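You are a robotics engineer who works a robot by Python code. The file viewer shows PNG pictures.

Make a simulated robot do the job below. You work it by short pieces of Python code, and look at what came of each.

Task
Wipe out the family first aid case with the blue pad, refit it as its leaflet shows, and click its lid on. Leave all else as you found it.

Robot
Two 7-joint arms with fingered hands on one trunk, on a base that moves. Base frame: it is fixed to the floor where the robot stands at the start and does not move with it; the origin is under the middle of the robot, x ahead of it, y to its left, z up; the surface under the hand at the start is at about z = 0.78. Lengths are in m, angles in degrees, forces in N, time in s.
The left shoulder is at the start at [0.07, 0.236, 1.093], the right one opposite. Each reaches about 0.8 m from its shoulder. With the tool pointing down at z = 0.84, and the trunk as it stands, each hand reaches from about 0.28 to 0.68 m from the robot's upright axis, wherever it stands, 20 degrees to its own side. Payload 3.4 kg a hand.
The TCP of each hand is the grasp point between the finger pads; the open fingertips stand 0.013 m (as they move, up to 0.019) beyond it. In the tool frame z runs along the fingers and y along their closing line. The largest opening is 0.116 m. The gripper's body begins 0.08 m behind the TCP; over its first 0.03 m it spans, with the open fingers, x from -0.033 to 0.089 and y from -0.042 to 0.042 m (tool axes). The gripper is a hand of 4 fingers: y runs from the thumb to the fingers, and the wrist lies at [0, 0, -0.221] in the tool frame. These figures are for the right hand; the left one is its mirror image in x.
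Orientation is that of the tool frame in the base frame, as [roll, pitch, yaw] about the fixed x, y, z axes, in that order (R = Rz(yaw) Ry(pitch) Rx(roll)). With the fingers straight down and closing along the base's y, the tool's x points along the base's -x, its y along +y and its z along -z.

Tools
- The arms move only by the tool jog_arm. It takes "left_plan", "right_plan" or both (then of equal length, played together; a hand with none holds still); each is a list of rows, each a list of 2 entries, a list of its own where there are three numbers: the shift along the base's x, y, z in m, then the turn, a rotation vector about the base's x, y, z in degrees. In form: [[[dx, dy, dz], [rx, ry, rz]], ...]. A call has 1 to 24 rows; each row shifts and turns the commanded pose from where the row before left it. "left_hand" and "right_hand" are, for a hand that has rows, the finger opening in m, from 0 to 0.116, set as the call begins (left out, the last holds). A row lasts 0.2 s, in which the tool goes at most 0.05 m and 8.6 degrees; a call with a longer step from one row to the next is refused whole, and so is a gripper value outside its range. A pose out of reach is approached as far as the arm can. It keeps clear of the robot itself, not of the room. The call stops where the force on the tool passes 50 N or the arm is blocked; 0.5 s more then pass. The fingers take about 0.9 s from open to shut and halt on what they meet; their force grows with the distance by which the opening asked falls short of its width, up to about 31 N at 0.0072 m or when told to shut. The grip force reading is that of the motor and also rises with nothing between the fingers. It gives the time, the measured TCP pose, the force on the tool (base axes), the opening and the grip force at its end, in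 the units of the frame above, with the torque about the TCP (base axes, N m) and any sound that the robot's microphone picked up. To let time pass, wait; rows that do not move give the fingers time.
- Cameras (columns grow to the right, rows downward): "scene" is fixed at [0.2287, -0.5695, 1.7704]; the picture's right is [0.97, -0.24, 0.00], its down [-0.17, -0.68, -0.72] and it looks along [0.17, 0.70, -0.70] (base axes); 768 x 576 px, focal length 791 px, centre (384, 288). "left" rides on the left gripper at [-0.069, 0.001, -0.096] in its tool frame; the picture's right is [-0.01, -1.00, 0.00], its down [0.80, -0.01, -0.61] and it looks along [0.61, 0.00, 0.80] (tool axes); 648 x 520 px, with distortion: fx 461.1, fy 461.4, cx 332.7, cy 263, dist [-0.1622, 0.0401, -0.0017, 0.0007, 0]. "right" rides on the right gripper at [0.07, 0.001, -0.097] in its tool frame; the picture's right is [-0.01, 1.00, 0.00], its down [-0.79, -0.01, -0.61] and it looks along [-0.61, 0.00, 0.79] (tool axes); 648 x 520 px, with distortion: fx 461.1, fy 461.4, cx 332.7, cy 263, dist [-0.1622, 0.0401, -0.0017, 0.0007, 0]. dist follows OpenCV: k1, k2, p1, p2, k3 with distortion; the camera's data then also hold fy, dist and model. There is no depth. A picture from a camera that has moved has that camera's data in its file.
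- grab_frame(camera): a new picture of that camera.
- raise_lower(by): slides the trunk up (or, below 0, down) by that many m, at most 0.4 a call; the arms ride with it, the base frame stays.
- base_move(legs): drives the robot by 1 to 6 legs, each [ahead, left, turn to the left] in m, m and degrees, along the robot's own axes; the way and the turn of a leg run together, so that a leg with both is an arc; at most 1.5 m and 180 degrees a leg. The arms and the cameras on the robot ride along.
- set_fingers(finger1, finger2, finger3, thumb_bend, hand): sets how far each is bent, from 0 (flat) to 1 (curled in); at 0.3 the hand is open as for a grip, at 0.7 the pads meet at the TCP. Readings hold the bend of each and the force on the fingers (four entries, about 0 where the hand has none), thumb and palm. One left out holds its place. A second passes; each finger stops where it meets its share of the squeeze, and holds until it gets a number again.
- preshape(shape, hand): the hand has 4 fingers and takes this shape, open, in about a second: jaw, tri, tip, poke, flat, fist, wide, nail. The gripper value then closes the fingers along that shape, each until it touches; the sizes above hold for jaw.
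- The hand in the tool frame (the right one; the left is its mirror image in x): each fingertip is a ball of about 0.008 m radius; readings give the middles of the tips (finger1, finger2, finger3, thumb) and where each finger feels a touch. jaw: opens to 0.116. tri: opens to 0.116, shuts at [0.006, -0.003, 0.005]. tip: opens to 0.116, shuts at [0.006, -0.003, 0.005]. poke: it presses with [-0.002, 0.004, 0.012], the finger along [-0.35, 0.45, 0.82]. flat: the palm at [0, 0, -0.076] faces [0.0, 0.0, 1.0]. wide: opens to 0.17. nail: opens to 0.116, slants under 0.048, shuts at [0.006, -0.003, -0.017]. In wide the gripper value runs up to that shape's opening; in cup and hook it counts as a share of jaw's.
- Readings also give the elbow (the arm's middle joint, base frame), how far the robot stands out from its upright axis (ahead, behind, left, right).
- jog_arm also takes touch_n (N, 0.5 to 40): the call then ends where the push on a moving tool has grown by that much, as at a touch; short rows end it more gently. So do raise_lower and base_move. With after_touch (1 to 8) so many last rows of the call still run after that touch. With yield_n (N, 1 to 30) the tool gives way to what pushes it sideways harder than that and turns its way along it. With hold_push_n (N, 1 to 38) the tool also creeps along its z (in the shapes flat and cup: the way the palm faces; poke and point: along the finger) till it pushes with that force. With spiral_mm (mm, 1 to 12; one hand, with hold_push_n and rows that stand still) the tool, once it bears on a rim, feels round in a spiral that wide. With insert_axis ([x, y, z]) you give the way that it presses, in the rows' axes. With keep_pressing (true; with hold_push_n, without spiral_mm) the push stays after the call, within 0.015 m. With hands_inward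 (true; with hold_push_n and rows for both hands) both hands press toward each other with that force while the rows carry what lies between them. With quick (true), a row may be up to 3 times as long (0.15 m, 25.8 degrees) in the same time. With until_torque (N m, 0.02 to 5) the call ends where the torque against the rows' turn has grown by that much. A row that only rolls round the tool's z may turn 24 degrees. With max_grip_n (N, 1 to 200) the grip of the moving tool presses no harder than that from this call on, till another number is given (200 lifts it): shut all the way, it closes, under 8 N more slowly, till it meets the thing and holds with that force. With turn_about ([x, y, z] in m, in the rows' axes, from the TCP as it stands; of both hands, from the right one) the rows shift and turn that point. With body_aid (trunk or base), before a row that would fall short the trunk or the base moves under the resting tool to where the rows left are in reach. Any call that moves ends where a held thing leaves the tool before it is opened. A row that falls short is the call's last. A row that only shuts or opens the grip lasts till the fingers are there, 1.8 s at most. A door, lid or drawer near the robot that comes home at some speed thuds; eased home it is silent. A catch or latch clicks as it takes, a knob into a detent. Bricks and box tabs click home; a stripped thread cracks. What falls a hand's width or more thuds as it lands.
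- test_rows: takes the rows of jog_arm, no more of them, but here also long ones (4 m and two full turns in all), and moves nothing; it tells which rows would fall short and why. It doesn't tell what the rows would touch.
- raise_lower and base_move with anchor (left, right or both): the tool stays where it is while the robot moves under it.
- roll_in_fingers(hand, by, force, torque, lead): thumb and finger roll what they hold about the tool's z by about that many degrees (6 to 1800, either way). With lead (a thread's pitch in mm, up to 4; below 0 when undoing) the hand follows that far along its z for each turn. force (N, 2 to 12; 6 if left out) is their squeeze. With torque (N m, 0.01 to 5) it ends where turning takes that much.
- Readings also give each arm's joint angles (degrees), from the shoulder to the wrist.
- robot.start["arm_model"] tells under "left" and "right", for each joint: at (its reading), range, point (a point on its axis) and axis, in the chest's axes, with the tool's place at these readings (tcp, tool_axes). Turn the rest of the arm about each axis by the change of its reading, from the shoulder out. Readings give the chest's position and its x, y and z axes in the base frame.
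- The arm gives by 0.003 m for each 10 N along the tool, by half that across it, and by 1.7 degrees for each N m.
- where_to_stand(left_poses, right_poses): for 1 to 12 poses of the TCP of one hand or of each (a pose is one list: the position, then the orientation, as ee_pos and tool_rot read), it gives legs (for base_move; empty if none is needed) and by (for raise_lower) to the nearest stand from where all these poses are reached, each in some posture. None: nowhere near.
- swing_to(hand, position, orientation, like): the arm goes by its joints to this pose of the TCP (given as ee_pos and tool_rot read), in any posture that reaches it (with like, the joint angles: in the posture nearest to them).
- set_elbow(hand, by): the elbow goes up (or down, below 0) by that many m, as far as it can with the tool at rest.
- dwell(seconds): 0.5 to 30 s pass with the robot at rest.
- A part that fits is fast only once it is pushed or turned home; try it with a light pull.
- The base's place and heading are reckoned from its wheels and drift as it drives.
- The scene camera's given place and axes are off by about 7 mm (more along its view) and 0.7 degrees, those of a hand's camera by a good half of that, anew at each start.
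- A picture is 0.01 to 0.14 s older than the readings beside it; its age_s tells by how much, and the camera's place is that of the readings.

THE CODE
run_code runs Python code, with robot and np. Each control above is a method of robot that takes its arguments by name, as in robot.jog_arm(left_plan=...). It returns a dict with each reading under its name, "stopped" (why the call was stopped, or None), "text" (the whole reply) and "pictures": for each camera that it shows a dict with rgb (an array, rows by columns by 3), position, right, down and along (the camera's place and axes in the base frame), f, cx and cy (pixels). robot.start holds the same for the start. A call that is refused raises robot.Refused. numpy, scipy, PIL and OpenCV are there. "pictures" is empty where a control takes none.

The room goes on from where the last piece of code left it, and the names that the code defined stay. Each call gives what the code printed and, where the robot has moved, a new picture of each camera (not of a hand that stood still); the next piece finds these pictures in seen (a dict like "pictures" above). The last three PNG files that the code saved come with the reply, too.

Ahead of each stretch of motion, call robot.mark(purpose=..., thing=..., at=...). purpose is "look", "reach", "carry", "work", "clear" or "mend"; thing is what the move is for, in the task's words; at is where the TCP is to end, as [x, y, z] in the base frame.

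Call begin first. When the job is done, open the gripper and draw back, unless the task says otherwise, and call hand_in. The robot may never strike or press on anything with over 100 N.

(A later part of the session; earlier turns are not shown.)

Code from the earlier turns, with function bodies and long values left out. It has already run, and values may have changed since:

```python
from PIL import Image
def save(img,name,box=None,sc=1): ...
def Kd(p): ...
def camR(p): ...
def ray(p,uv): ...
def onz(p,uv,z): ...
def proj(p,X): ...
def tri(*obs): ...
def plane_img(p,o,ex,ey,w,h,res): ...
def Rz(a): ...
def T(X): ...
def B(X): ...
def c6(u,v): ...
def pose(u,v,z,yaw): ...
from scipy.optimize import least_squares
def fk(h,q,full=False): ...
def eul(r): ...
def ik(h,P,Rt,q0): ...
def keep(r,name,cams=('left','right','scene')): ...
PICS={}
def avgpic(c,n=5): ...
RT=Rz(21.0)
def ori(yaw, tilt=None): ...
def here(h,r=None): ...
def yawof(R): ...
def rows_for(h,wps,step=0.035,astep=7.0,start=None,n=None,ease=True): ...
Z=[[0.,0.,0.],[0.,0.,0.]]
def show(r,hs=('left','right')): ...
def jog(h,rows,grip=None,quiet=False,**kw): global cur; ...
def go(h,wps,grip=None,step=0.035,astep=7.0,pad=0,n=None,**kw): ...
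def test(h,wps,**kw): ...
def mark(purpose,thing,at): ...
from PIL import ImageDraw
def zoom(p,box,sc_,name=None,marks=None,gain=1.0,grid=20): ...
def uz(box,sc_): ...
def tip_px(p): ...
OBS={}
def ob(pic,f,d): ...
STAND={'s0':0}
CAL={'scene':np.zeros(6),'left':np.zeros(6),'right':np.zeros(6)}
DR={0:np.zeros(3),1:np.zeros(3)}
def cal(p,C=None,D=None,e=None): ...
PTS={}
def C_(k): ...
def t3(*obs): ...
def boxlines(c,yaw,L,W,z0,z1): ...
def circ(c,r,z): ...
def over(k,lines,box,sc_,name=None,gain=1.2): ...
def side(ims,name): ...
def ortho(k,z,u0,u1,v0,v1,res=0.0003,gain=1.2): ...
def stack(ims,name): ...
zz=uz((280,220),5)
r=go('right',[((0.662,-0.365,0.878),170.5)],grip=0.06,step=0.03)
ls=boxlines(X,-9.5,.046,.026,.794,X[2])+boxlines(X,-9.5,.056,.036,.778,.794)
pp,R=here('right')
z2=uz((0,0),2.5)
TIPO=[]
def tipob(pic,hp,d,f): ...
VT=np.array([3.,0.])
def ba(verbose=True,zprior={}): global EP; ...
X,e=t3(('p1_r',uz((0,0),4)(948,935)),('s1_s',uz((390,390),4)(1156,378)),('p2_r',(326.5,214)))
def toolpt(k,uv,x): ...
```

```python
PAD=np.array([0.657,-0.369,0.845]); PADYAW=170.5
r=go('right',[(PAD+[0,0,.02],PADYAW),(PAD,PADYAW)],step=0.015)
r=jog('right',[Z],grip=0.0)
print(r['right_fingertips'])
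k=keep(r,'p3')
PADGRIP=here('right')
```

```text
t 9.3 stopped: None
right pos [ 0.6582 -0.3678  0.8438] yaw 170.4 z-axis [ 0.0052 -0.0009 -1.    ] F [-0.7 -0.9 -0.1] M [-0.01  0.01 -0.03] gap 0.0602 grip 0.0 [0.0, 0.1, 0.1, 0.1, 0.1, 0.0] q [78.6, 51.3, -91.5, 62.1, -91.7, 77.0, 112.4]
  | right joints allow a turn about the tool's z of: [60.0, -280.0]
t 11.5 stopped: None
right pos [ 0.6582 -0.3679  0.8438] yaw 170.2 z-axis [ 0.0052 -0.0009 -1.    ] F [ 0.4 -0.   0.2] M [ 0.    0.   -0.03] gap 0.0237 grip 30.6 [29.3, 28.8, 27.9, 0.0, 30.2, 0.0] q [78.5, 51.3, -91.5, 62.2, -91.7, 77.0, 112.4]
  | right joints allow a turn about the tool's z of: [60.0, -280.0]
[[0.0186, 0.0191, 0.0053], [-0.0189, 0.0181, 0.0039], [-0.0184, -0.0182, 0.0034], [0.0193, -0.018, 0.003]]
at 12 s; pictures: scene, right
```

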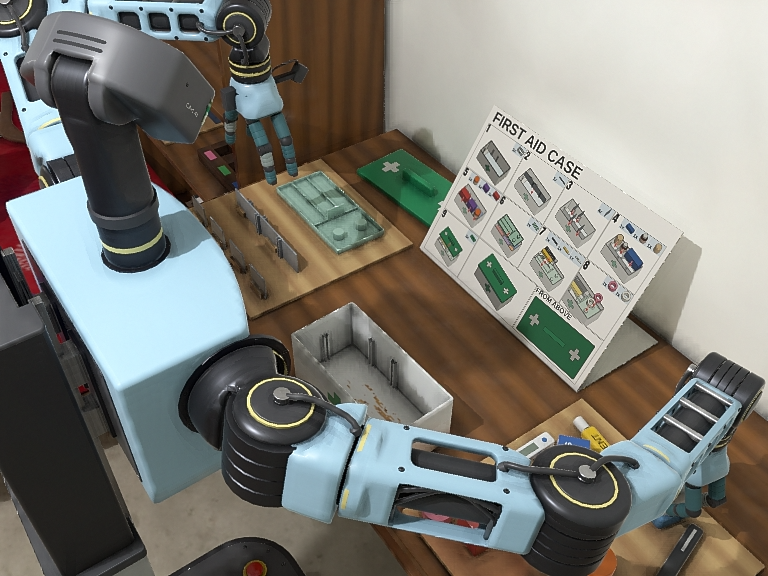

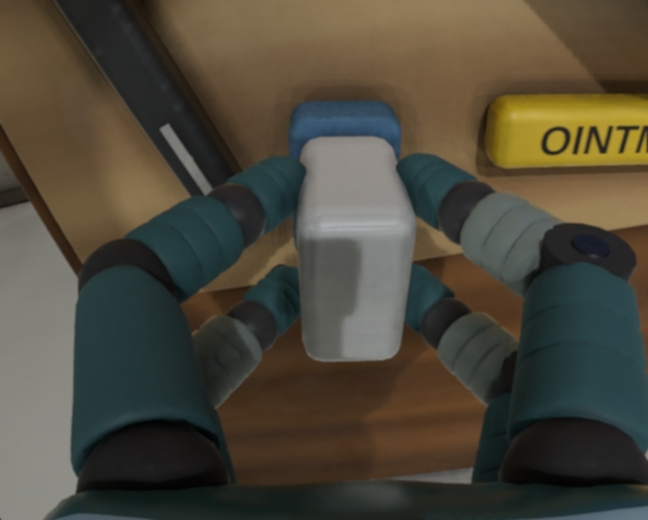

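```python
w1=[((0.655,-0.365,0.90),178),((0.60,-0.31,0.96),225),((0.55,-0.22,0.975),280)]
w2=[((0.47,-0.06,0.975),335),((0.424,0.02,0.965),363.7)]
test('right',w1+w2,step=0.049,astep=8.4)
mark('carry','blue pad',(0.424,0.02,0.846))
r=go('right',w1,step=0.035,astep=7.5)
k=keep(r,'p4')
```

```text
27 every row is in reach
right fingertips at the last pose, as now bent (base frame): [[0.454, 0.118, 0.967], [0.417, 0.113, 0.968], [0.412, 0.149, 0.969], [0.45, 0.154, 0.97]]
t 15.3 stopped: None
right pos [ 0.5498 -0.2204  0.9741] yaw 280.2 z-axis [-0.0017 -0.0003 -1.    ] F [-0.7  0.1  0.2] M [-0.03  0.   -0.01] gap 0.0238 grip 30.7 [30.4, 28.6, 28.1, 0.0, 30.8, 0.1] q [89.1, 60.3, -85.2, 108.5, -89.0, 93.9, 39.6]
  | right joints allow a turn about the tool's z of: [130.0, -210.0]
at 15 s; pictures: scene, right
```

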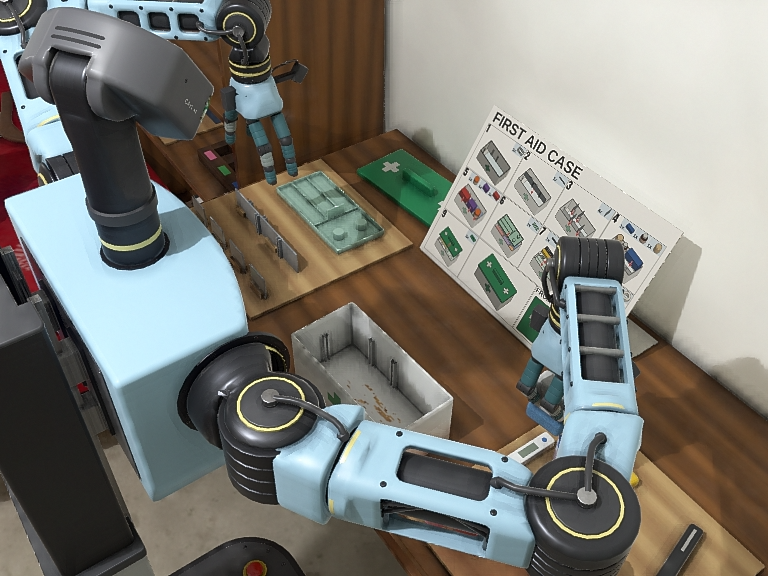

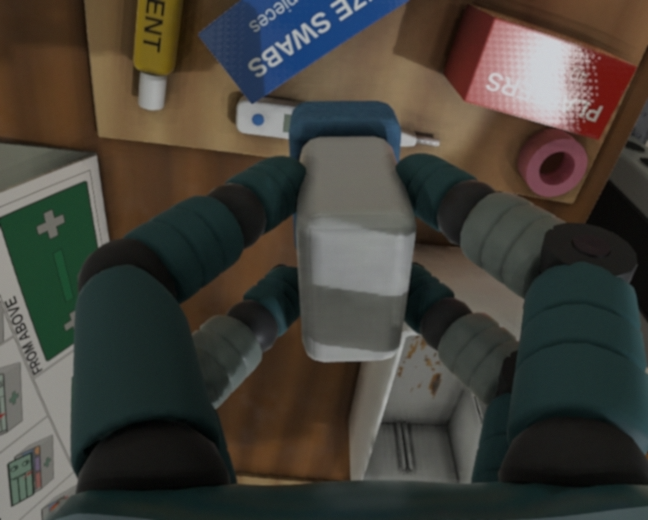

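```python
r=go('right',w2,step=0.035,astep=7.5)
k=keep(r,'p5')
zoom(PICS['p4_r'],(0,0,648,250),2.5,'a.png',gain=1.4)
zoom(PICS['p5_r'],(0,0,648,300),2.5,'b.png',gain=1.4)
```

```text
t 19.1 stopped: None
right pos [0.4232 0.0193 0.9669] yaw 3.8 z-axis [-0.0001  0.0017 -1.    ] F [ 0.   0.  -0.3] M [0.02 0.02 0.01] gap 0.0239 grip 31.0 [30.1, 29.2, 28.8, 0.1, 30.5, 0.0] q [90.5, 22.9, -87.9, 118.2, -88.6, 91.6, 3.2]
  | right joints allow a turn about the tool's z of: [170.0, -170.0]
at 19 s; pictures: scene, right, a.png, b.png
```

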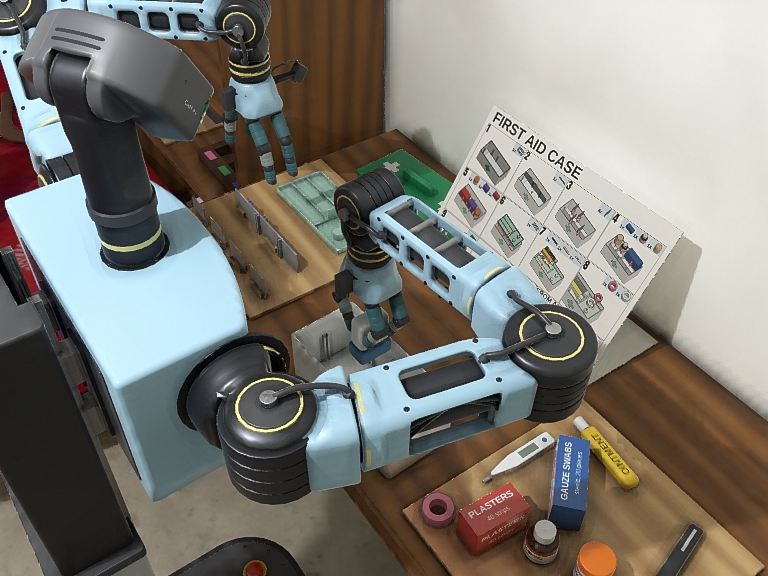

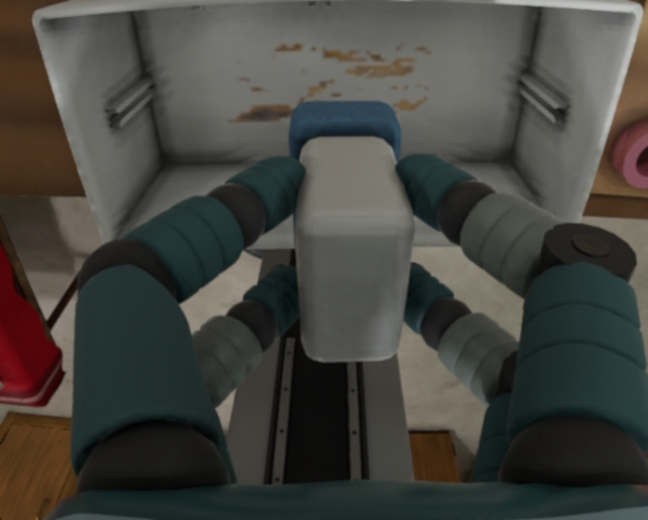

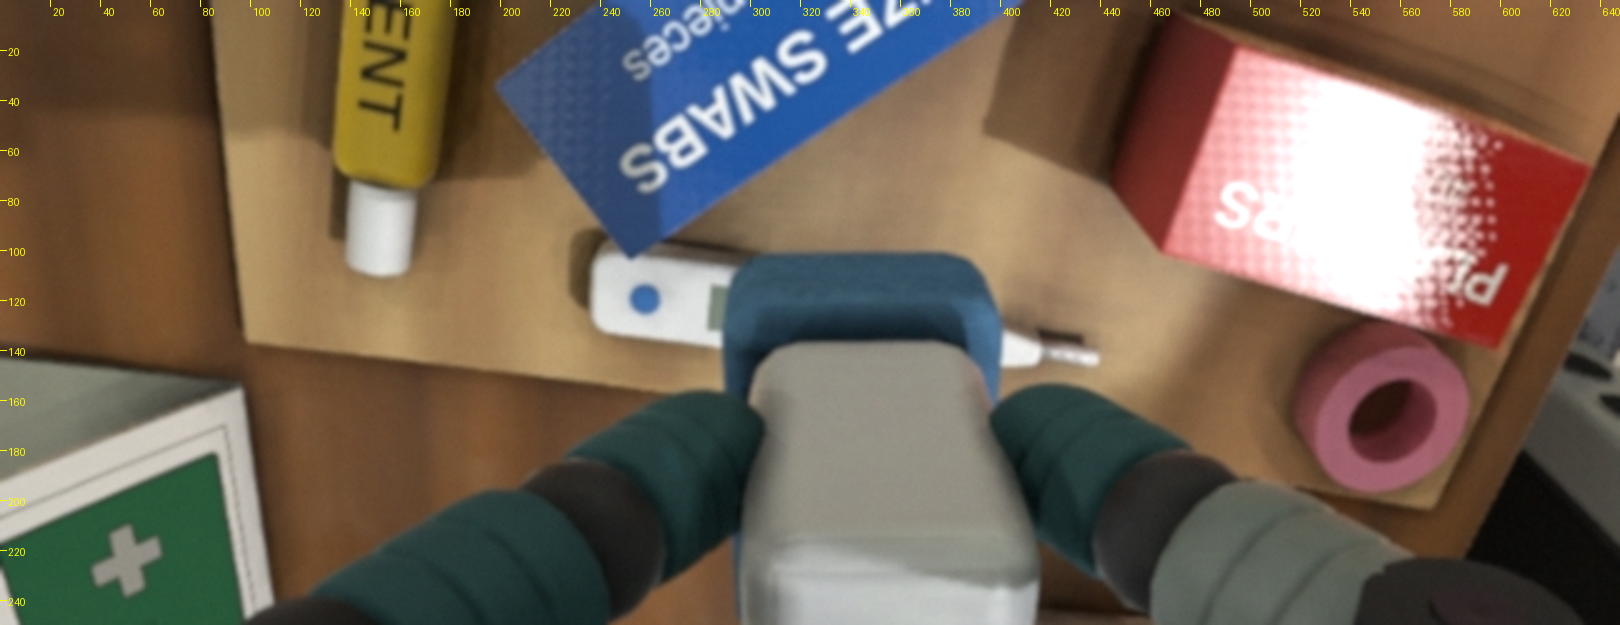

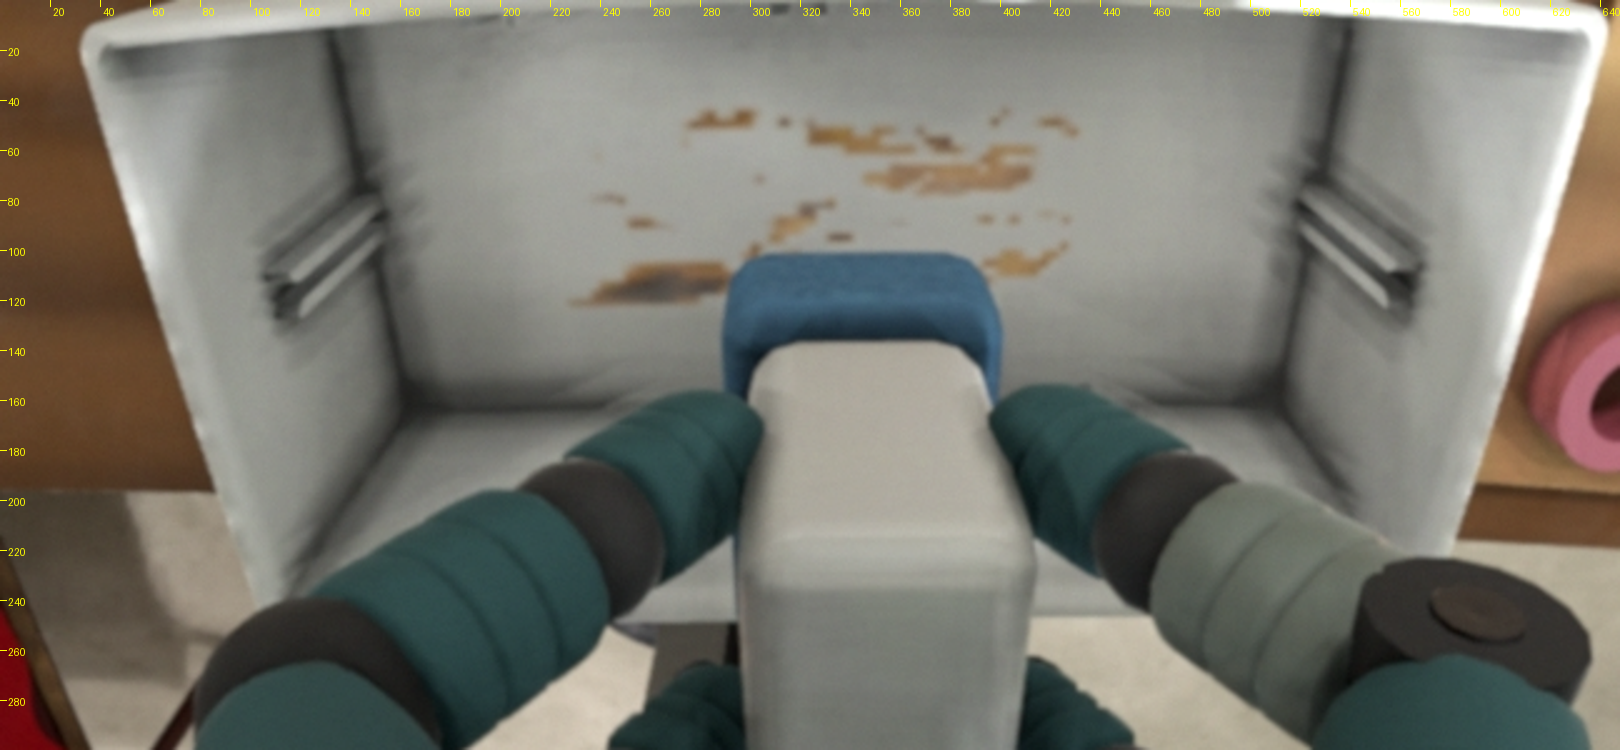

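```python
ob('p4_r',z2,dict(btn=(645,299),g1=(495,88),g2=(632,261),bR=(246,343),pl1=(1592,165),pl2=(1497,349),pl3=(1161,251),pl4=(1237,44),pink=(1392,421),bR2=(1432,508),d1=(709,287),d2=(707,330),lc0=(127,561),lg3=(217,452)))
ob('p1_s',uz((280,220),5),dict(lc0=(1472,674),lg3=(1465,797)))
ob('s1_s',uz((390,390),4),dict(bR2=(50,482)))
ob('p5_r',z2,dict(dA=(783,122),dB=(938,141),dC=(839,237),dD=(642,222),dE=(610,199),dF=(759,179),dG=(985,219),dH=(1013,219)))
ob('s0_s',c6,dict(dA=(563,622),dB=(632,717),dC=(508,706),dD=(410,578),dE=(414,551),dF=(508,631),dG=(607,787),dH=(621,802)))
ob('s0_l',uz((330,0),2.5),dict(dC=(609,91),dD=(428,140),dE=(396,129),dF=(529,63)))
ba()
print({n:PTS[n] for n in PTS if n[0] in 'db'})
stack([ortho('p5_r',.784,.35,.51,-.12,.16),ortho('p5_r',.88,.35,.51,-.12,.16)],'a.png')
for k in ('p3_r',):
    for uv in [(78,290),(122,275),(637,265),(590,250)]: print(uv,toolpt(k,uv,.019))
```

```text
scene [-0.85  1.04 -7.28 -0.    0.06  0.88] sd [3.63 3.66 2.52 0.14 0.17 0.08]
left [-4.61 -2.66 -9.82  0.67 -0.12  0.36] sd [1.01 1.97 2.52 0.29 0.3  0.2 ]
right [-5.86 -1.42 -5.57 -0.29 -0.17 -0.33] sd [0.45 1.83 2.42 0.13 0.11 0.09]
{0: array([-0.1594,  0.8421,  0.1335]), 1: array([0., 0., 0.])} vt [0.0126 4.4252]
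p1_r rms 0.28 [] [ 0.13  0.1   0.11  0.05 -0.    0.  ]
p1_s rms 0.11 [] 
p2_r rms 0.18 [] [-0.19 -0.04  0.04 -0.01  0.04  0.03]
p4_r rms 0.39 [] [ 0.13  0.01  0.12  0.02 -0.02 -0.  ]
p5_r rms 0.15 [] [ 0.1  -0.15 -0.09 -0.07 -0.04 -0.01]
s0_l rms 0.12 [] [-0.02  0.13  0.03  0.06  0.02 -0.01]
s0_r rms 0.33 [] [-0.    0.13 -0.16  0.03 -0.    0.  ]
s0_s rms 0.14 [] 
s1_l rms 0.32 [] [ 0.01 -0.01  0.01 -0.02 -0.02 -0.  ]
s1_r rms 0.12 [] [ 0.07 -0.14 -0.01 -0.06 -0.02 -0.05]
s1_s rms 0.30 [] 
tips [('p2_r', [-3.1, -0.2]), ('p2_r', [-5.8, 1.6]), ('p2_r', [-1.0, 4.2]), ('p2_r', [-1.9, 1.1]), ('p1_r', [-0.8, 0.1]), ('p1_r', [2.1, -1.4]), ('p1_r', [0.7, -3.0]), ('p1_r', [2.7, 0.3]), ('s1_l', [-0.9, 0.5]), ('s1_l', [0.9, -3.7]), ('p2_s', [0.1, -0.2]), ('s0_s', [-1.5, 0.4]), ('s0_s', [-0.6, -0.4]), ('s1_s', [0.1, 0.8]), ('s1_s', [0.7, -0.3]), ('s1_s', [-0.4, 0.2])]
{'btn': array([ 0.5963, -0.1883,  0.7979]), 'd1': array([ 0.5803, -0.1942,  0.7975]), 'd2': array([ 0.58  , -0.1825,  0.7978]), 'bR': array([ 0.7075, -0.1561,  0.784 ]), 'd3': array([ 0.5491, -0.1944,  0.7965]), 'd4': array([ 0.5491, -0.1829,  0.7971]), 'bL1': array([0.3543, 0.2887, 0.786 ]), 'bL2': array([0.3498, 0.6257, 0.7842]), 'bR2': array([ 0.3589, -0.1598,  0.7834]), 'dA': array([0.4403, 0.0355, 0.7813]), 'dB': array([ 0.4379, -0.0012,  0.782 ]), 'dC': array([0.4133, 0.0206, 0.7812]), 'dD': array([0.4148, 0.0697, 0.7814]), 'dE': array([0.4203, 0.0773, 0.7814]), 'dF': array([0.4266, 0.0408, 0.7815]), 'dG': array([ 0.4199, -0.0149,  0.7811]), 'dH': array([ 0.4204, -0.0216,  0.7817])}
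(78, 290) [ 0.019  -0.0558 -0.0355]
(122, 275) [ 0.019  -0.0483 -0.0309]
(637, 265) [ 0.019   0.0579 -0.0295]
(590, 250) [ 0.019   0.0495 -0.0239]
at 19 s; pictures: a.png
```

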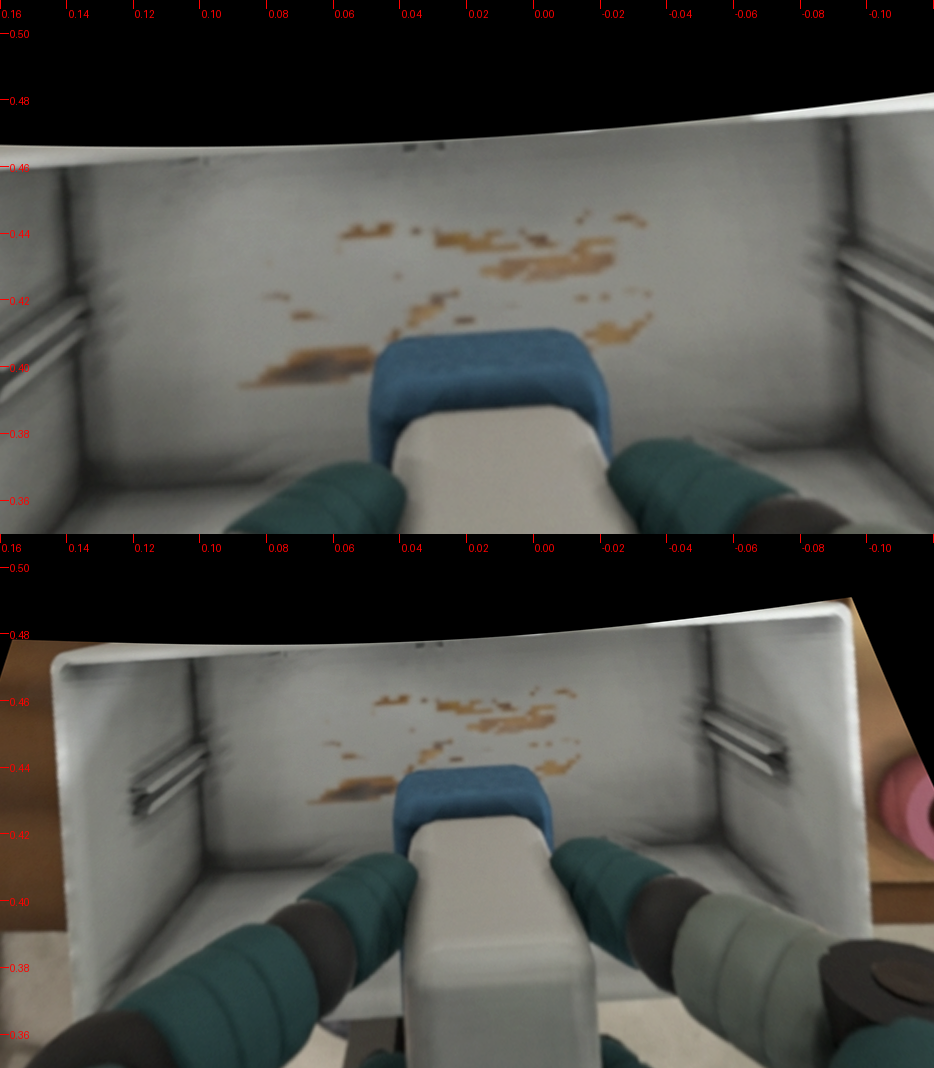

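```python
CASE=np.array([0.4233,0.0213,3.5])
def cs(a,b,z): return np.r_[CASE[:2],0]+Rz(CASE[2])@np.array([a,b,z])
r=go('right',[(cs(-.002,0,0.90),363.5),(cs(-.002,0,0.848),363.5)],step=0.03)
r=go('right',[(cs(-.002,0,0.836),363.5)],step=0.006,touch_n=3)
z=here('right')[0][2]
mark('work','wipe the case with the blue pad',cs(0,0,z))
def path_rows(h,pts,step):
    p=here(h)[0]; rows=[]
    for q in pts:
        d=np.array(q)-p; d[2]=0; n=max(1,int(np.ceil(np.linalg.norm(d)/step)))
        rows+=[[list(map(float,B(d/n))),[0.,0.,0.]]]*n; p=np.array(q)
    return rows
rows=[Z]*2+path_rows('right',[cs(-.009,.052,z),cs(.007,.052,z),cs(.007,-.048,z),cs(-.009,-.048,z),cs(-.009,.0,z)],0.018)
print(len(rows))
r=jog('right',rows,hold_push_n=6)
k=keep(r,'p6')
```

```text
t 20.5 stopped: None
right pos [0.4221 0.0231 0.8462] yaw 3.8 z-axis [-0.0017 -0.0001 -1.    ] F [-0.7 -0.1  0.7] M [-0.01 -0.02  0.02] gap 0.0239 grip 31.0 [30.1, 29.3, 28.9, 0.0, 30.5, 0.0] q [79.7, 20.9, -100.4, 113.9, -104.7, 81.2, 2.8]
  | right joints allow a turn about the tool's z of: [190.0, -170.0]
t 21.8 stopped: stopped in row 2 (right hand): the force on the tool changed by as much as was asked; the commanded pose now lies on the row's line, as far along as the tool got
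right pos [0.4219 0.0189 0.838 ] yaw 3.4 z-axis [-0.0017 -0.0001 -1.    ] F [-0.1 -0.4 -0.5] M [-0.01 -0.03  0.02] gap 0.0238 grip 31.2 [30.3, 30.0, 29.7, 0.0, 30.4, 0.1] q [79.1, 21.2, -101.1, 113.6, -105.6, 80.5, 3.0]
  | right joints allow a turn about the tool's z of: [190.0, -170.0]
  | stopped in row 2 (right hand): the force on the tool changed by as much as was asked; the commanded pose now lies on the row's line, as far along as the tool got
17
t 25.8 stopped: None
right pos [0.4134 0.0204 0.8388] yaw 3.4 z-axis [-0.0032 -0.0054 -1.    ] F [ 0.6 -3.   4.9] M [-0.1   0.07  0.05] gap 0.0244 grip 31.1 [31.6, 32.0, 30.1, 0.0, 30.4, 0.1] q [78.1, 20.8, -100.8, 114.6, -106.4, 81.5, 4.3]
  | right joints allow a turn about the tool's z of: [190.0, -180.0]
at 26 s; pictures: scene, right
```

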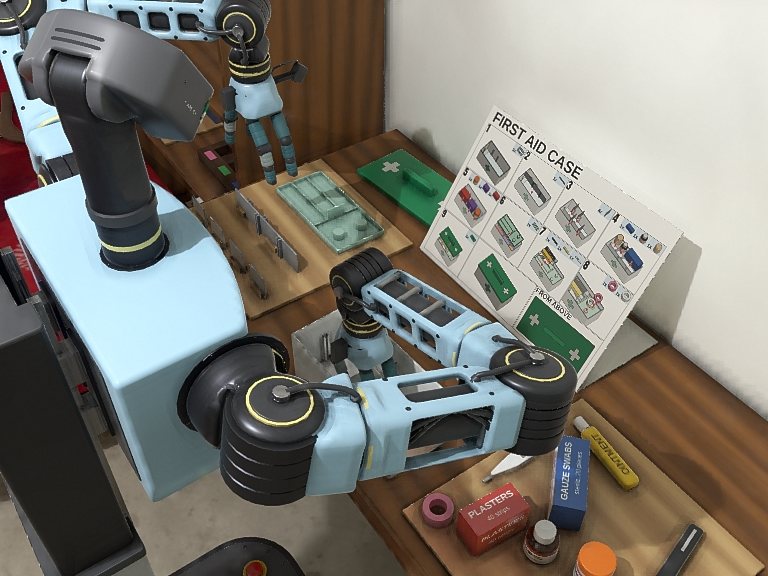

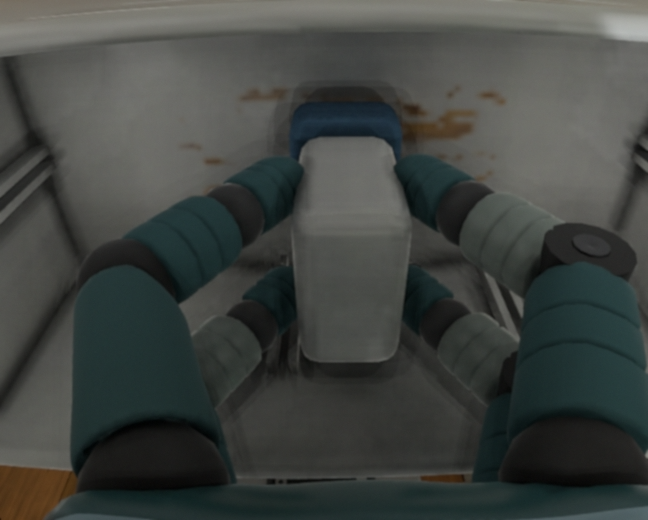

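```python
stack([ortho('p5_r',.7815,.37,.49,-.12,.16,gain=1.4),ortho('p6_r',.7815,.37,.49,-.12,.16,gain=2.2)],'a.png')
side([zoom(PICS['p1_s'],(280,290,380,390),7),zoom(PICS['p6_s'],(280,290,380,390),7)],'b.png')
```

```text
at 26 s; pictures: a.png, b.png
```

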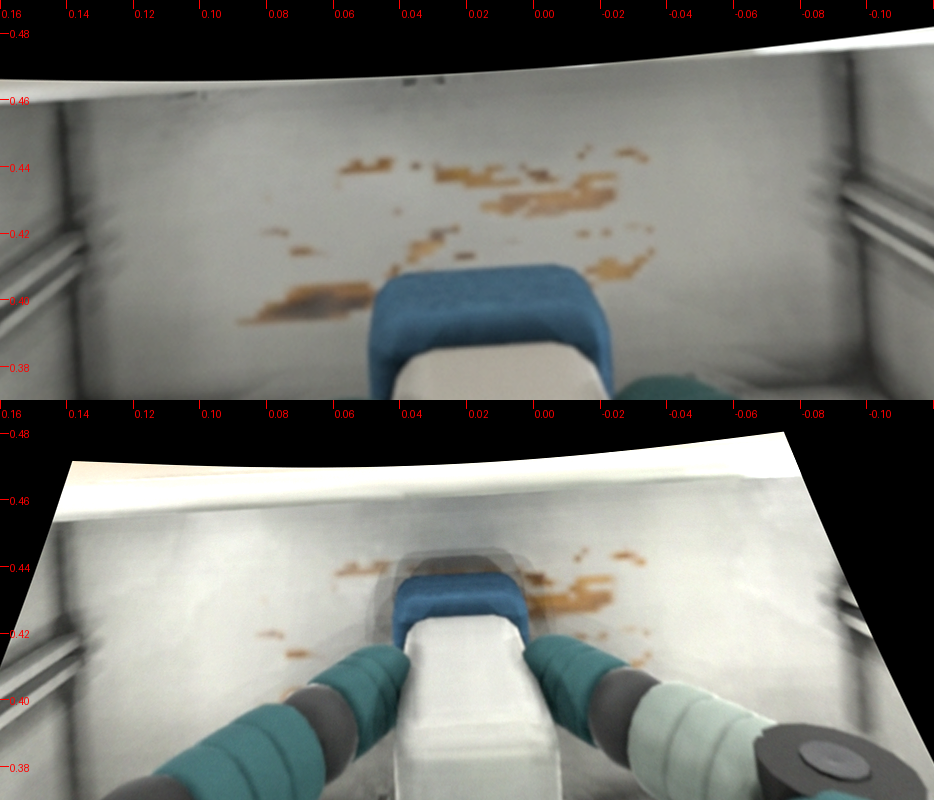

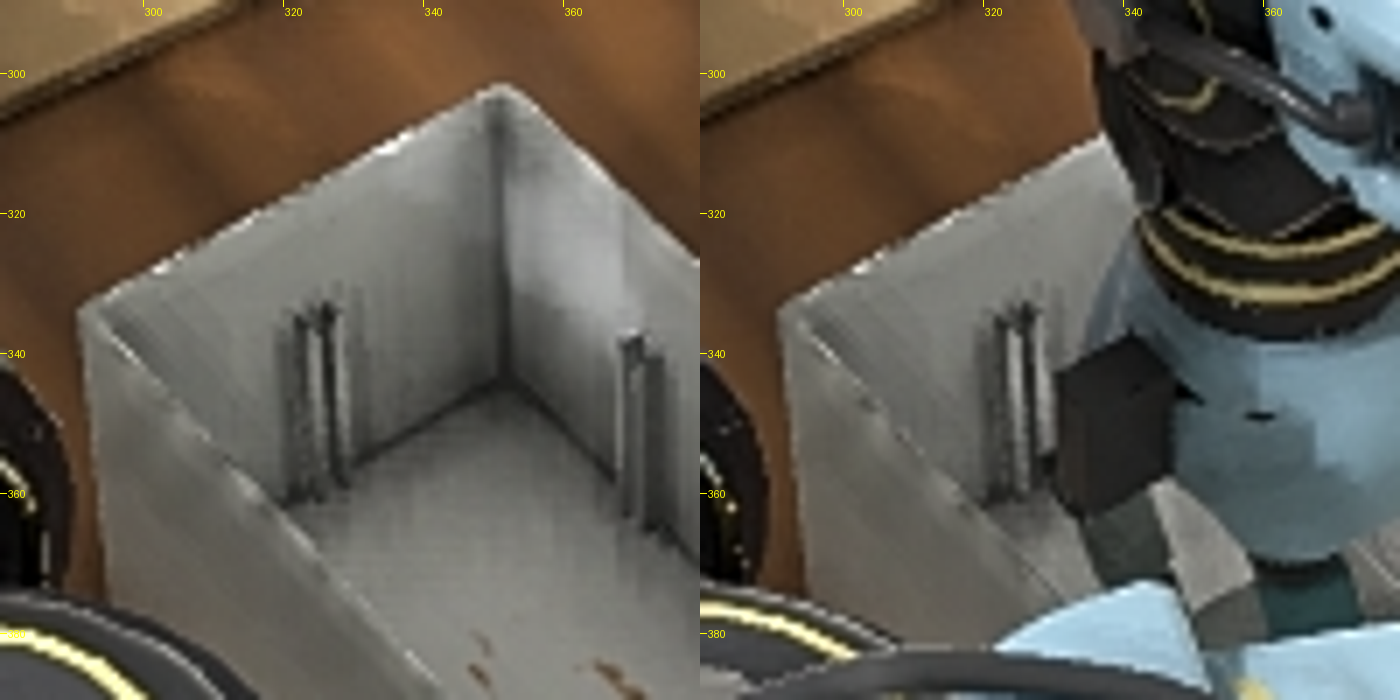

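```python
rows=path_rows('right',[cs(-.009,.054,z),cs(.004,.054,z),cs(.004,-.050,z),cs(-.007,.054,z),cs(-.007,-.050,z),cs(.004,0.0,z)],0.026)
print(len(rows))
r=jog('right',rows,hold_push_n=9)
k=keep(r,'p7')
stack([ortho('p6_r',.7815,.37,.49,-.12,.16,gain=2.0),ortho('p7_r',.7815,.37,.49,-.12,.16,gain=2.0)],'a.png')
```

```text
19
t 30.2 stopped: None
right pos [0.428  0.0202 0.8385] yaw 3.2 z-axis [ 0.0004 -0.007  -1.    ] F [-1.4 -5.6 10.6] M [-0.14  0.02  0.  ] gap 0.0246 grip 30.9 [32.7, 33.0, 30.1, 0.0, 29.6, 0.0] q [77.5, 20.8, -99.6, 111.9, -106.3, 81.9, 1.6]
  | right joints allow a turn about the tool's z of: [190.0, -170.0]
at 30 s; pictures: scene, right, a.png
```

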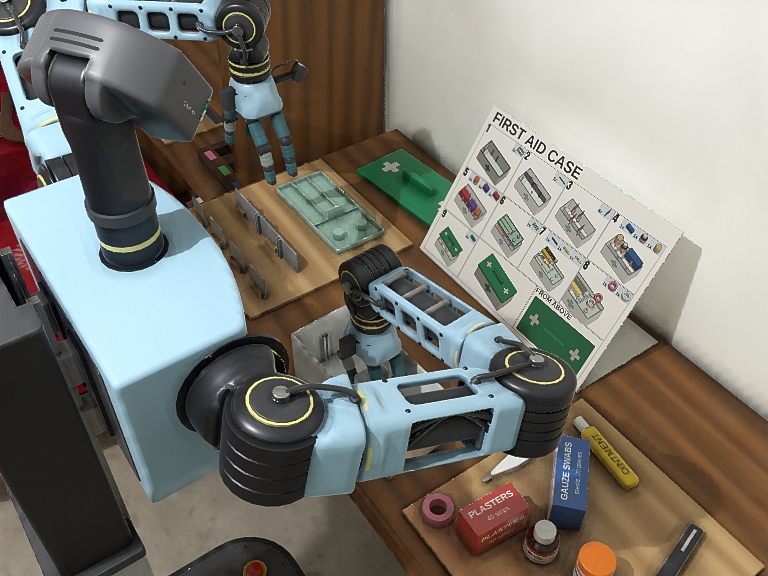

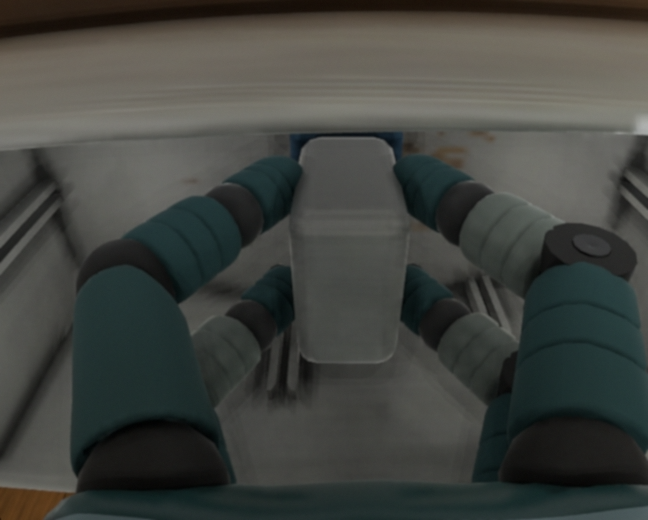

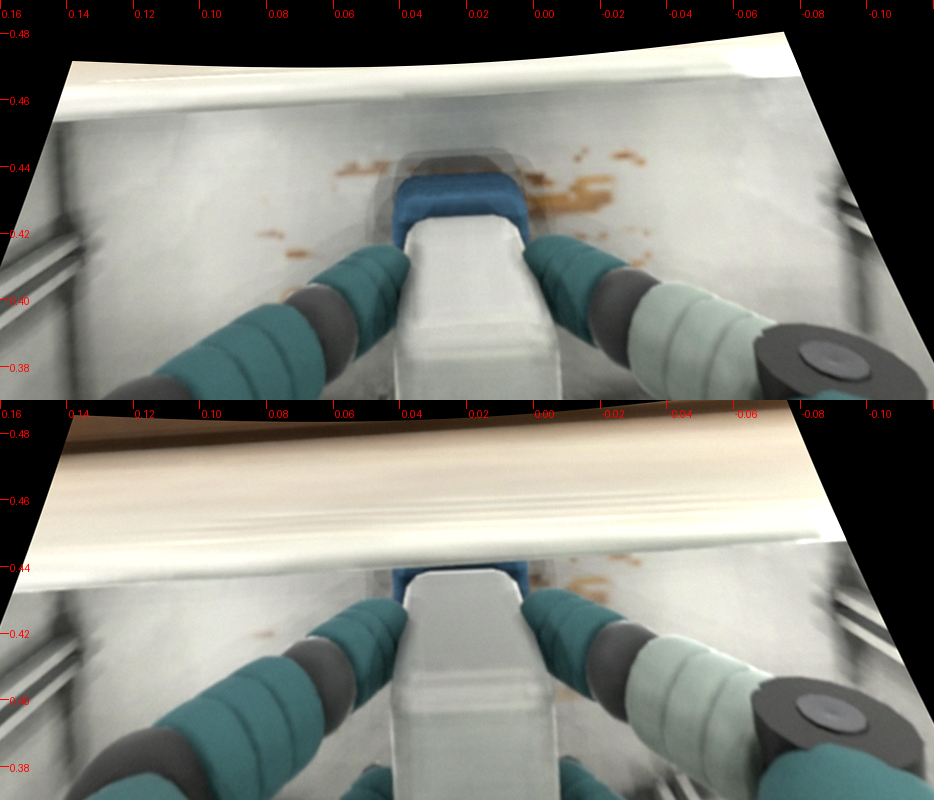

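```python
pts=[cs(.003,.055,z),cs(-.010,.055,z),cs(-.005,-.052,z),cs(.006,-.052,z),cs(.002,.055,z),cs(-.010,.055,z),cs(-.005,-.052,z),cs(.006,-.052,z)]
rows=path_rows('right',pts,0.029); print(len(rows))
r=jog('right',rows,hold_push_n=9)
pts=[cs(.002,.055,z),cs(-.010,.055,z),cs(-.005,-.052,z),cs(.006,-.052,z),cs(.002,.055,z),cs(-.010,.055,z),cs(-.010,-.052,z)]
rows=path_rows('right',pts,0.029); print(len(rows))
if not r['stopped']: r=jog('right',rows,hold_push_n=9)
k=keep(r,'p8')
stack([ortho('p6_r',.7815,.37,.49,-.12,.16,gain=2.0),ortho('p8_r',.7815,.37,.49,-.12,.16,gain=2.0)],'a.png')
```

```text
18
t 34.4 stopped: None
right pos [ 0.4288 -0.0278  0.8375] yaw 3.4 z-axis [-0.0055  0.0049 -1.    ] F [-5.2  1.6  8.8] M [0.05 0.05 0.07] gap 0.025 grip 30.5 [31.0, 30.7, 30.3, 0.0, 32.9, 0.1] q [77.7, 31.6, -100.4, 118.7, -107.3, 80.3, -2.3]
  | right joints allow a turn about the tool's z of: [180.0, -170.0]
19
t 38.9 stopped: None
right pos [ 0.4199 -0.0286  0.8361] yaw 3.4 z-axis [-0.0004  0.007  -1.    ] F [-0.7  4.9  7.6] M [ 0.07  0.04 -0.02] gap 0.0252 grip 31.0 [30.3, 29.5, 31.7, 0.1, 32.8, 0.1] q [76.9, 32.5, -100.3, 121.3, -108.7, 80.7, -0.5]
  | right joints allow a turn about the tool's z of: [190.0, -170.0]
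at 39 s; pictures: scene, right, a.png
```

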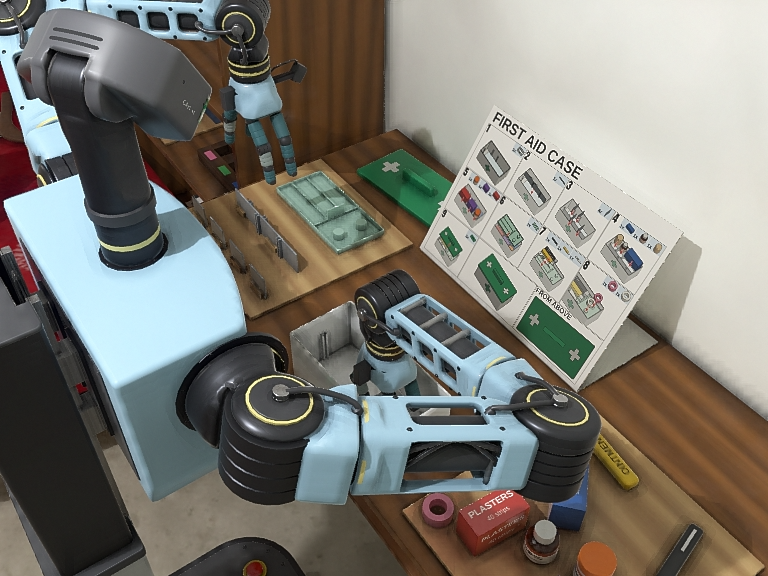

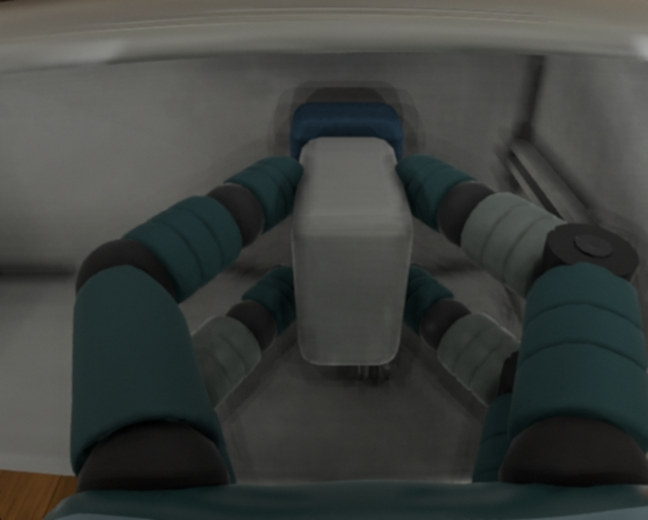

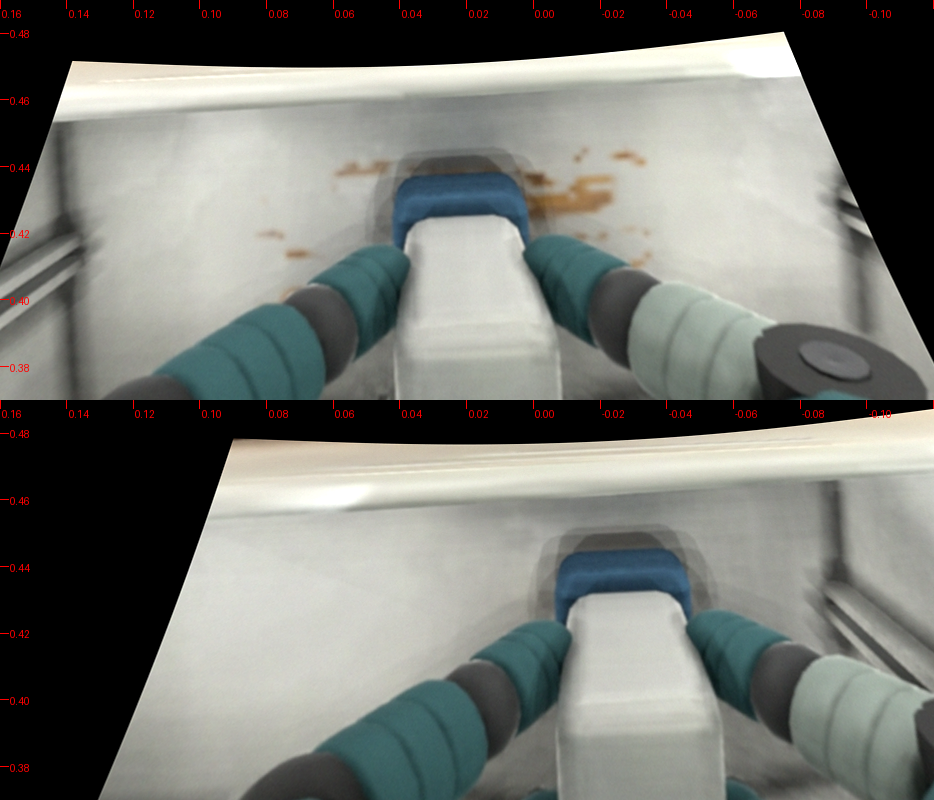

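```python
mark('carry','blue pad',PAD)
r=go('right',[((0.421,-0.024,0.87),363.5),((0.420,-0.03,0.965),363.5)],step=0.03)
k=keep(r,'p9')
PICS['p9_r']['rgb']=avgpic('right')
a=ortho('p9_r',.7815,.35,.49,-.12,.16,gain=1.4)
x=np.array(a).astype(float); d=np.clip(128+(x[...,0]-x[...,2])*8,0,255).astype(np.uint8)
stack([a,Image.fromarray(d).convert('RGB')],'a.png')
```

```text
t 40.4 stopped: None
right pos [ 0.4209 -0.0324  0.9605] yaw 3.2 z-axis [ 0.0054 -0.0032 -1.    ] F [-0.4 -0.6  0.4] M [0.02 0.02 0.  ] gap 0.0251 grip 31.4 [30.7, 30.3, 29.9, 0.0, 31.3, 0.0] q [88.1, 33.9, -86.4, 126.6, -90.2, 93.1, 1.0]
  | right joints allow a turn about the tool's z of: [170.0, -170.0]
at 40 s; pictures: scene, right, a.png
```

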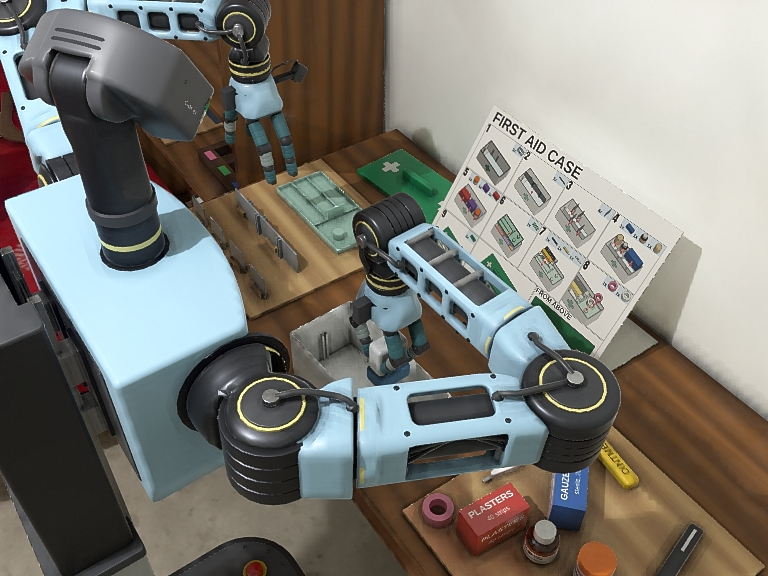

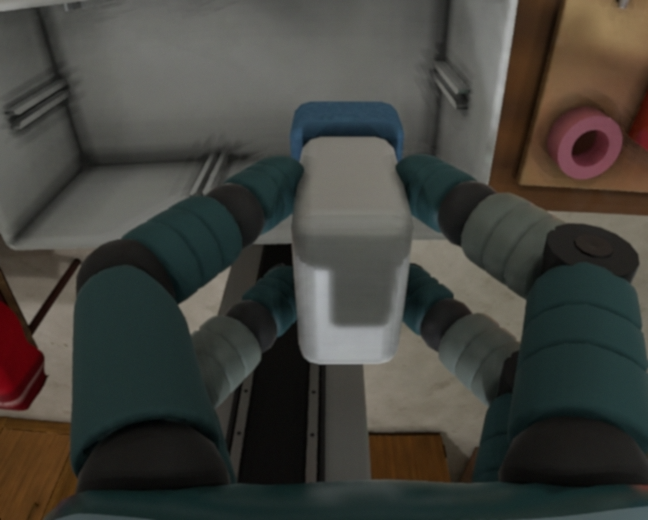

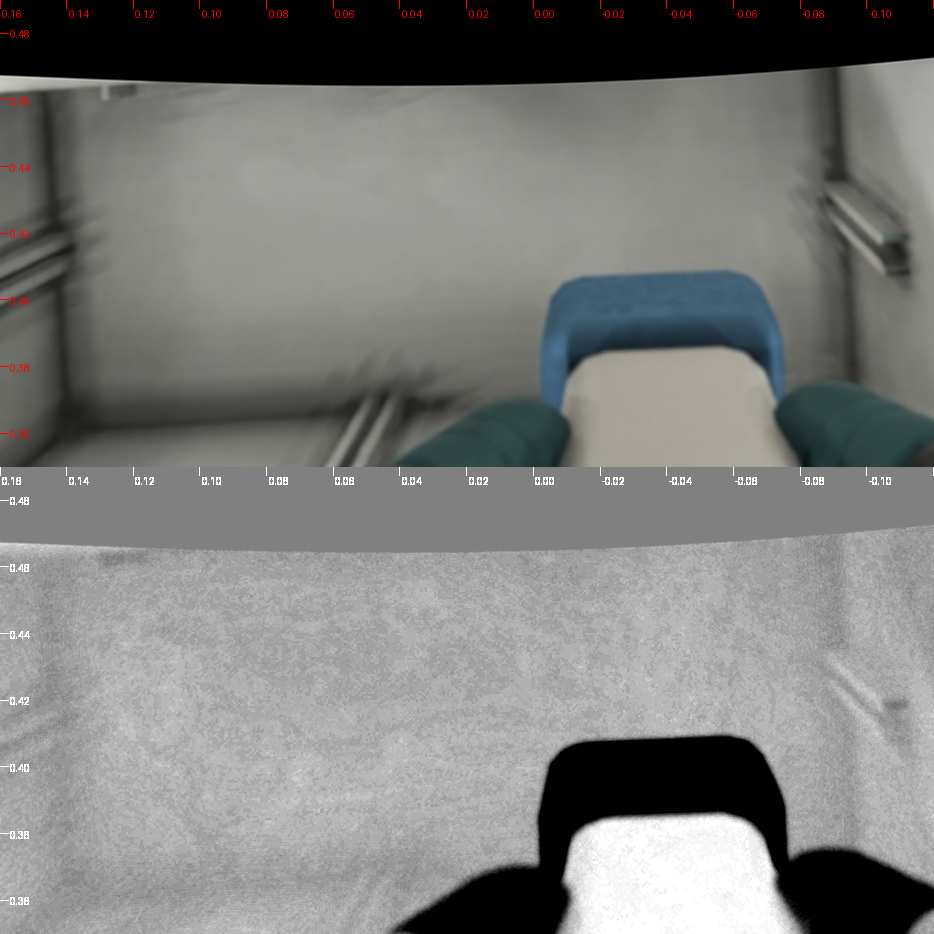

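```python
pg=PADGRIP[0]
rows=rows_for('right',[((0.47,-0.12,0.965),310),((0.58,-0.28,0.955),225),((0.652,-0.36,0.905),177),(pg+[0,0,0.01],170.4)],step=0.04,astep=8.0)
print(len(rows))
r=jog('right',rows[:len(rows)//2],quiet=True); k=keep(r,'p10')
r=jog('right',rows[len(rows)//2:])
r=go('right',[(pg-[0,0,0.012],170.4)],step=0.006,touch_n=2)
k=keep(r,'p11')
```

```text
27
t 47.8 stopped: None
right pos [ 0.6593 -0.368   0.8554] yaw 170.7 z-axis [-0.0003 -0.0017 -1.    ] F [-0.9  0.1  0.1] M [-0.   -0.01 -0.01] gap 0.0251 grip 31.8 [30.6, 30.2, 29.9, 0.0, 30.8, 0.0] q [78.0, 51.3, -89.0, 62.3, -92.8, 78.9, 112.0]
  | right joints allow a turn about the tool's z of: [60.0, -280.0]
t 49.4 stopped: stopped in row 4 (right hand): the force on the tool changed by as much as was asked; the commanded pose now lies on the row's line, as far along as the tool got
right pos [ 0.6574 -0.3688  0.8406] yaw 170.6 z-axis [ 0.0014 -0.002  -1.    ] F [ 0.5  0.8 -0.2] M [-0.   -0.01  0.01] gap 0.0251 grip 31.1 [30.7, 30.3, 29.8, 0.1, 30.9, 0.1] q [76.5, 50.9, -89.1, 61.6, -93.0, 77.3, 111.8]
  | right joints allow a turn about the tool's z of: [60.0, -280.0]
  | stopped in row 4 (right hand): the force on the tool changed by as much as was asked; the commanded pose now lies on the row's line, as far along as the tool got
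at 49 s; pictures: scene, right
```

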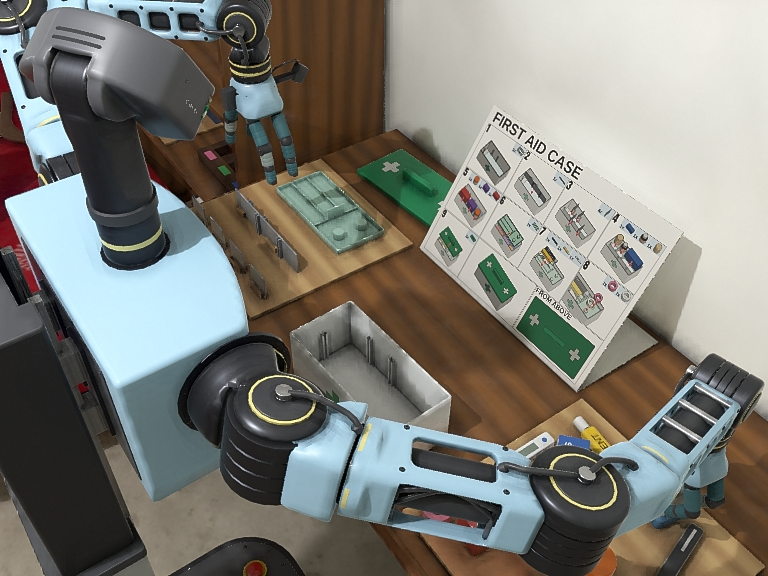

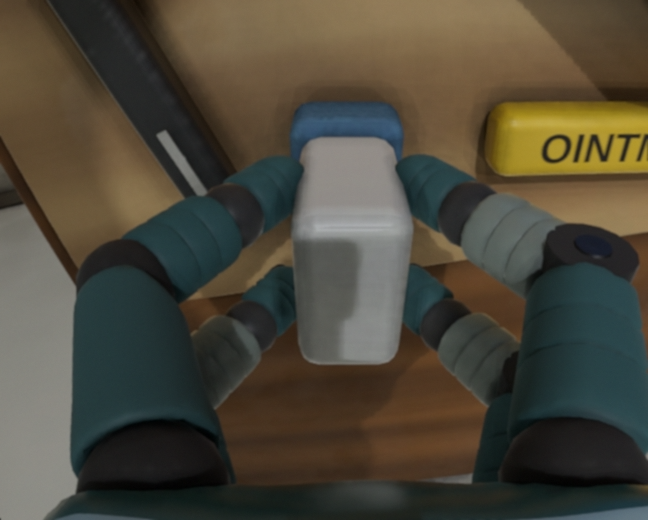

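```python
p0=here('right')[0]
mark('clear','blue pad',(0.60,-0.30,0.95))
r=jog('right',[Z,Z],grip=0.055,quiet=True)
r=go('right',[(p0+[0,0,0.05],170.6),((0.635,-0.345,0.935),190),((0.57,-0.29,0.945),223.4)],step=0.03)
k=keep(r,'p12')
show(r,('left',))
test('left',[((0.479,0.45,0.95),270),((0.479,0.45,0.83),270)],step=0.049,astep=8.4)
for q in ([((0.479,0.45,0.95),270),((0.423,0.025,0.95),273.5),((0.423,0.025,0.83),273.5)],):
    test('left',q,step=0.049,astep=8.4)
```

```text
t 53.4 stopped: None
right pos [ 0.569  -0.2892  0.9452] yaw 223.2 z-axis [-0.0061  0.0039 -1.    ] F [0.6 0.2 0.8] M [0.01 0.01 0.  ] gap 0.055 grip 0.1 [0.0, 0.0, 0.0, 0.1, 0.0, 0.1] q [84.5, 66.0, -84.8, 101.3, -91.8, 90.5, 83.4]
  | right joints allow a turn about the tool's z of: [80.0, -250.0]
t 53.4 stopped: None
left pos [0.4317 0.3437 1.069 ] yaw 181.6 z-axis [-0.0017 -0.0018 -1.    ] F [-0.3  0.2 -0.3] M [-0.01  0.01  0.01] gap 0.1157 grip 0.1 [0.0, 0.0, 0.1, 0.0, 0.1, 0.0] q [-1.4, 111.2, 16.9, 126.0, -64.0, 89.2, -50.7]
  | right joints allow a turn about the tool's z of: [80.0, -250.0]
15 every row is in reach
left fingertips at the last pose, as now bent (base frame): [[0.217, 0.586, 0.825], [0.23, 0.551, 0.825], [0.353, 0.598, 0.825], [0.34, 0.633, 0.825]]
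35 every row is in reach
left fingertips at the last pose, as now bent (base frame): [[0.275, 0.341, 0.945], [0.29, 0.306, 0.945], [0.412, 0.357, 0.945], [0.397, 0.392, 0.945]]
at 53 s; pictures: scene, right
```

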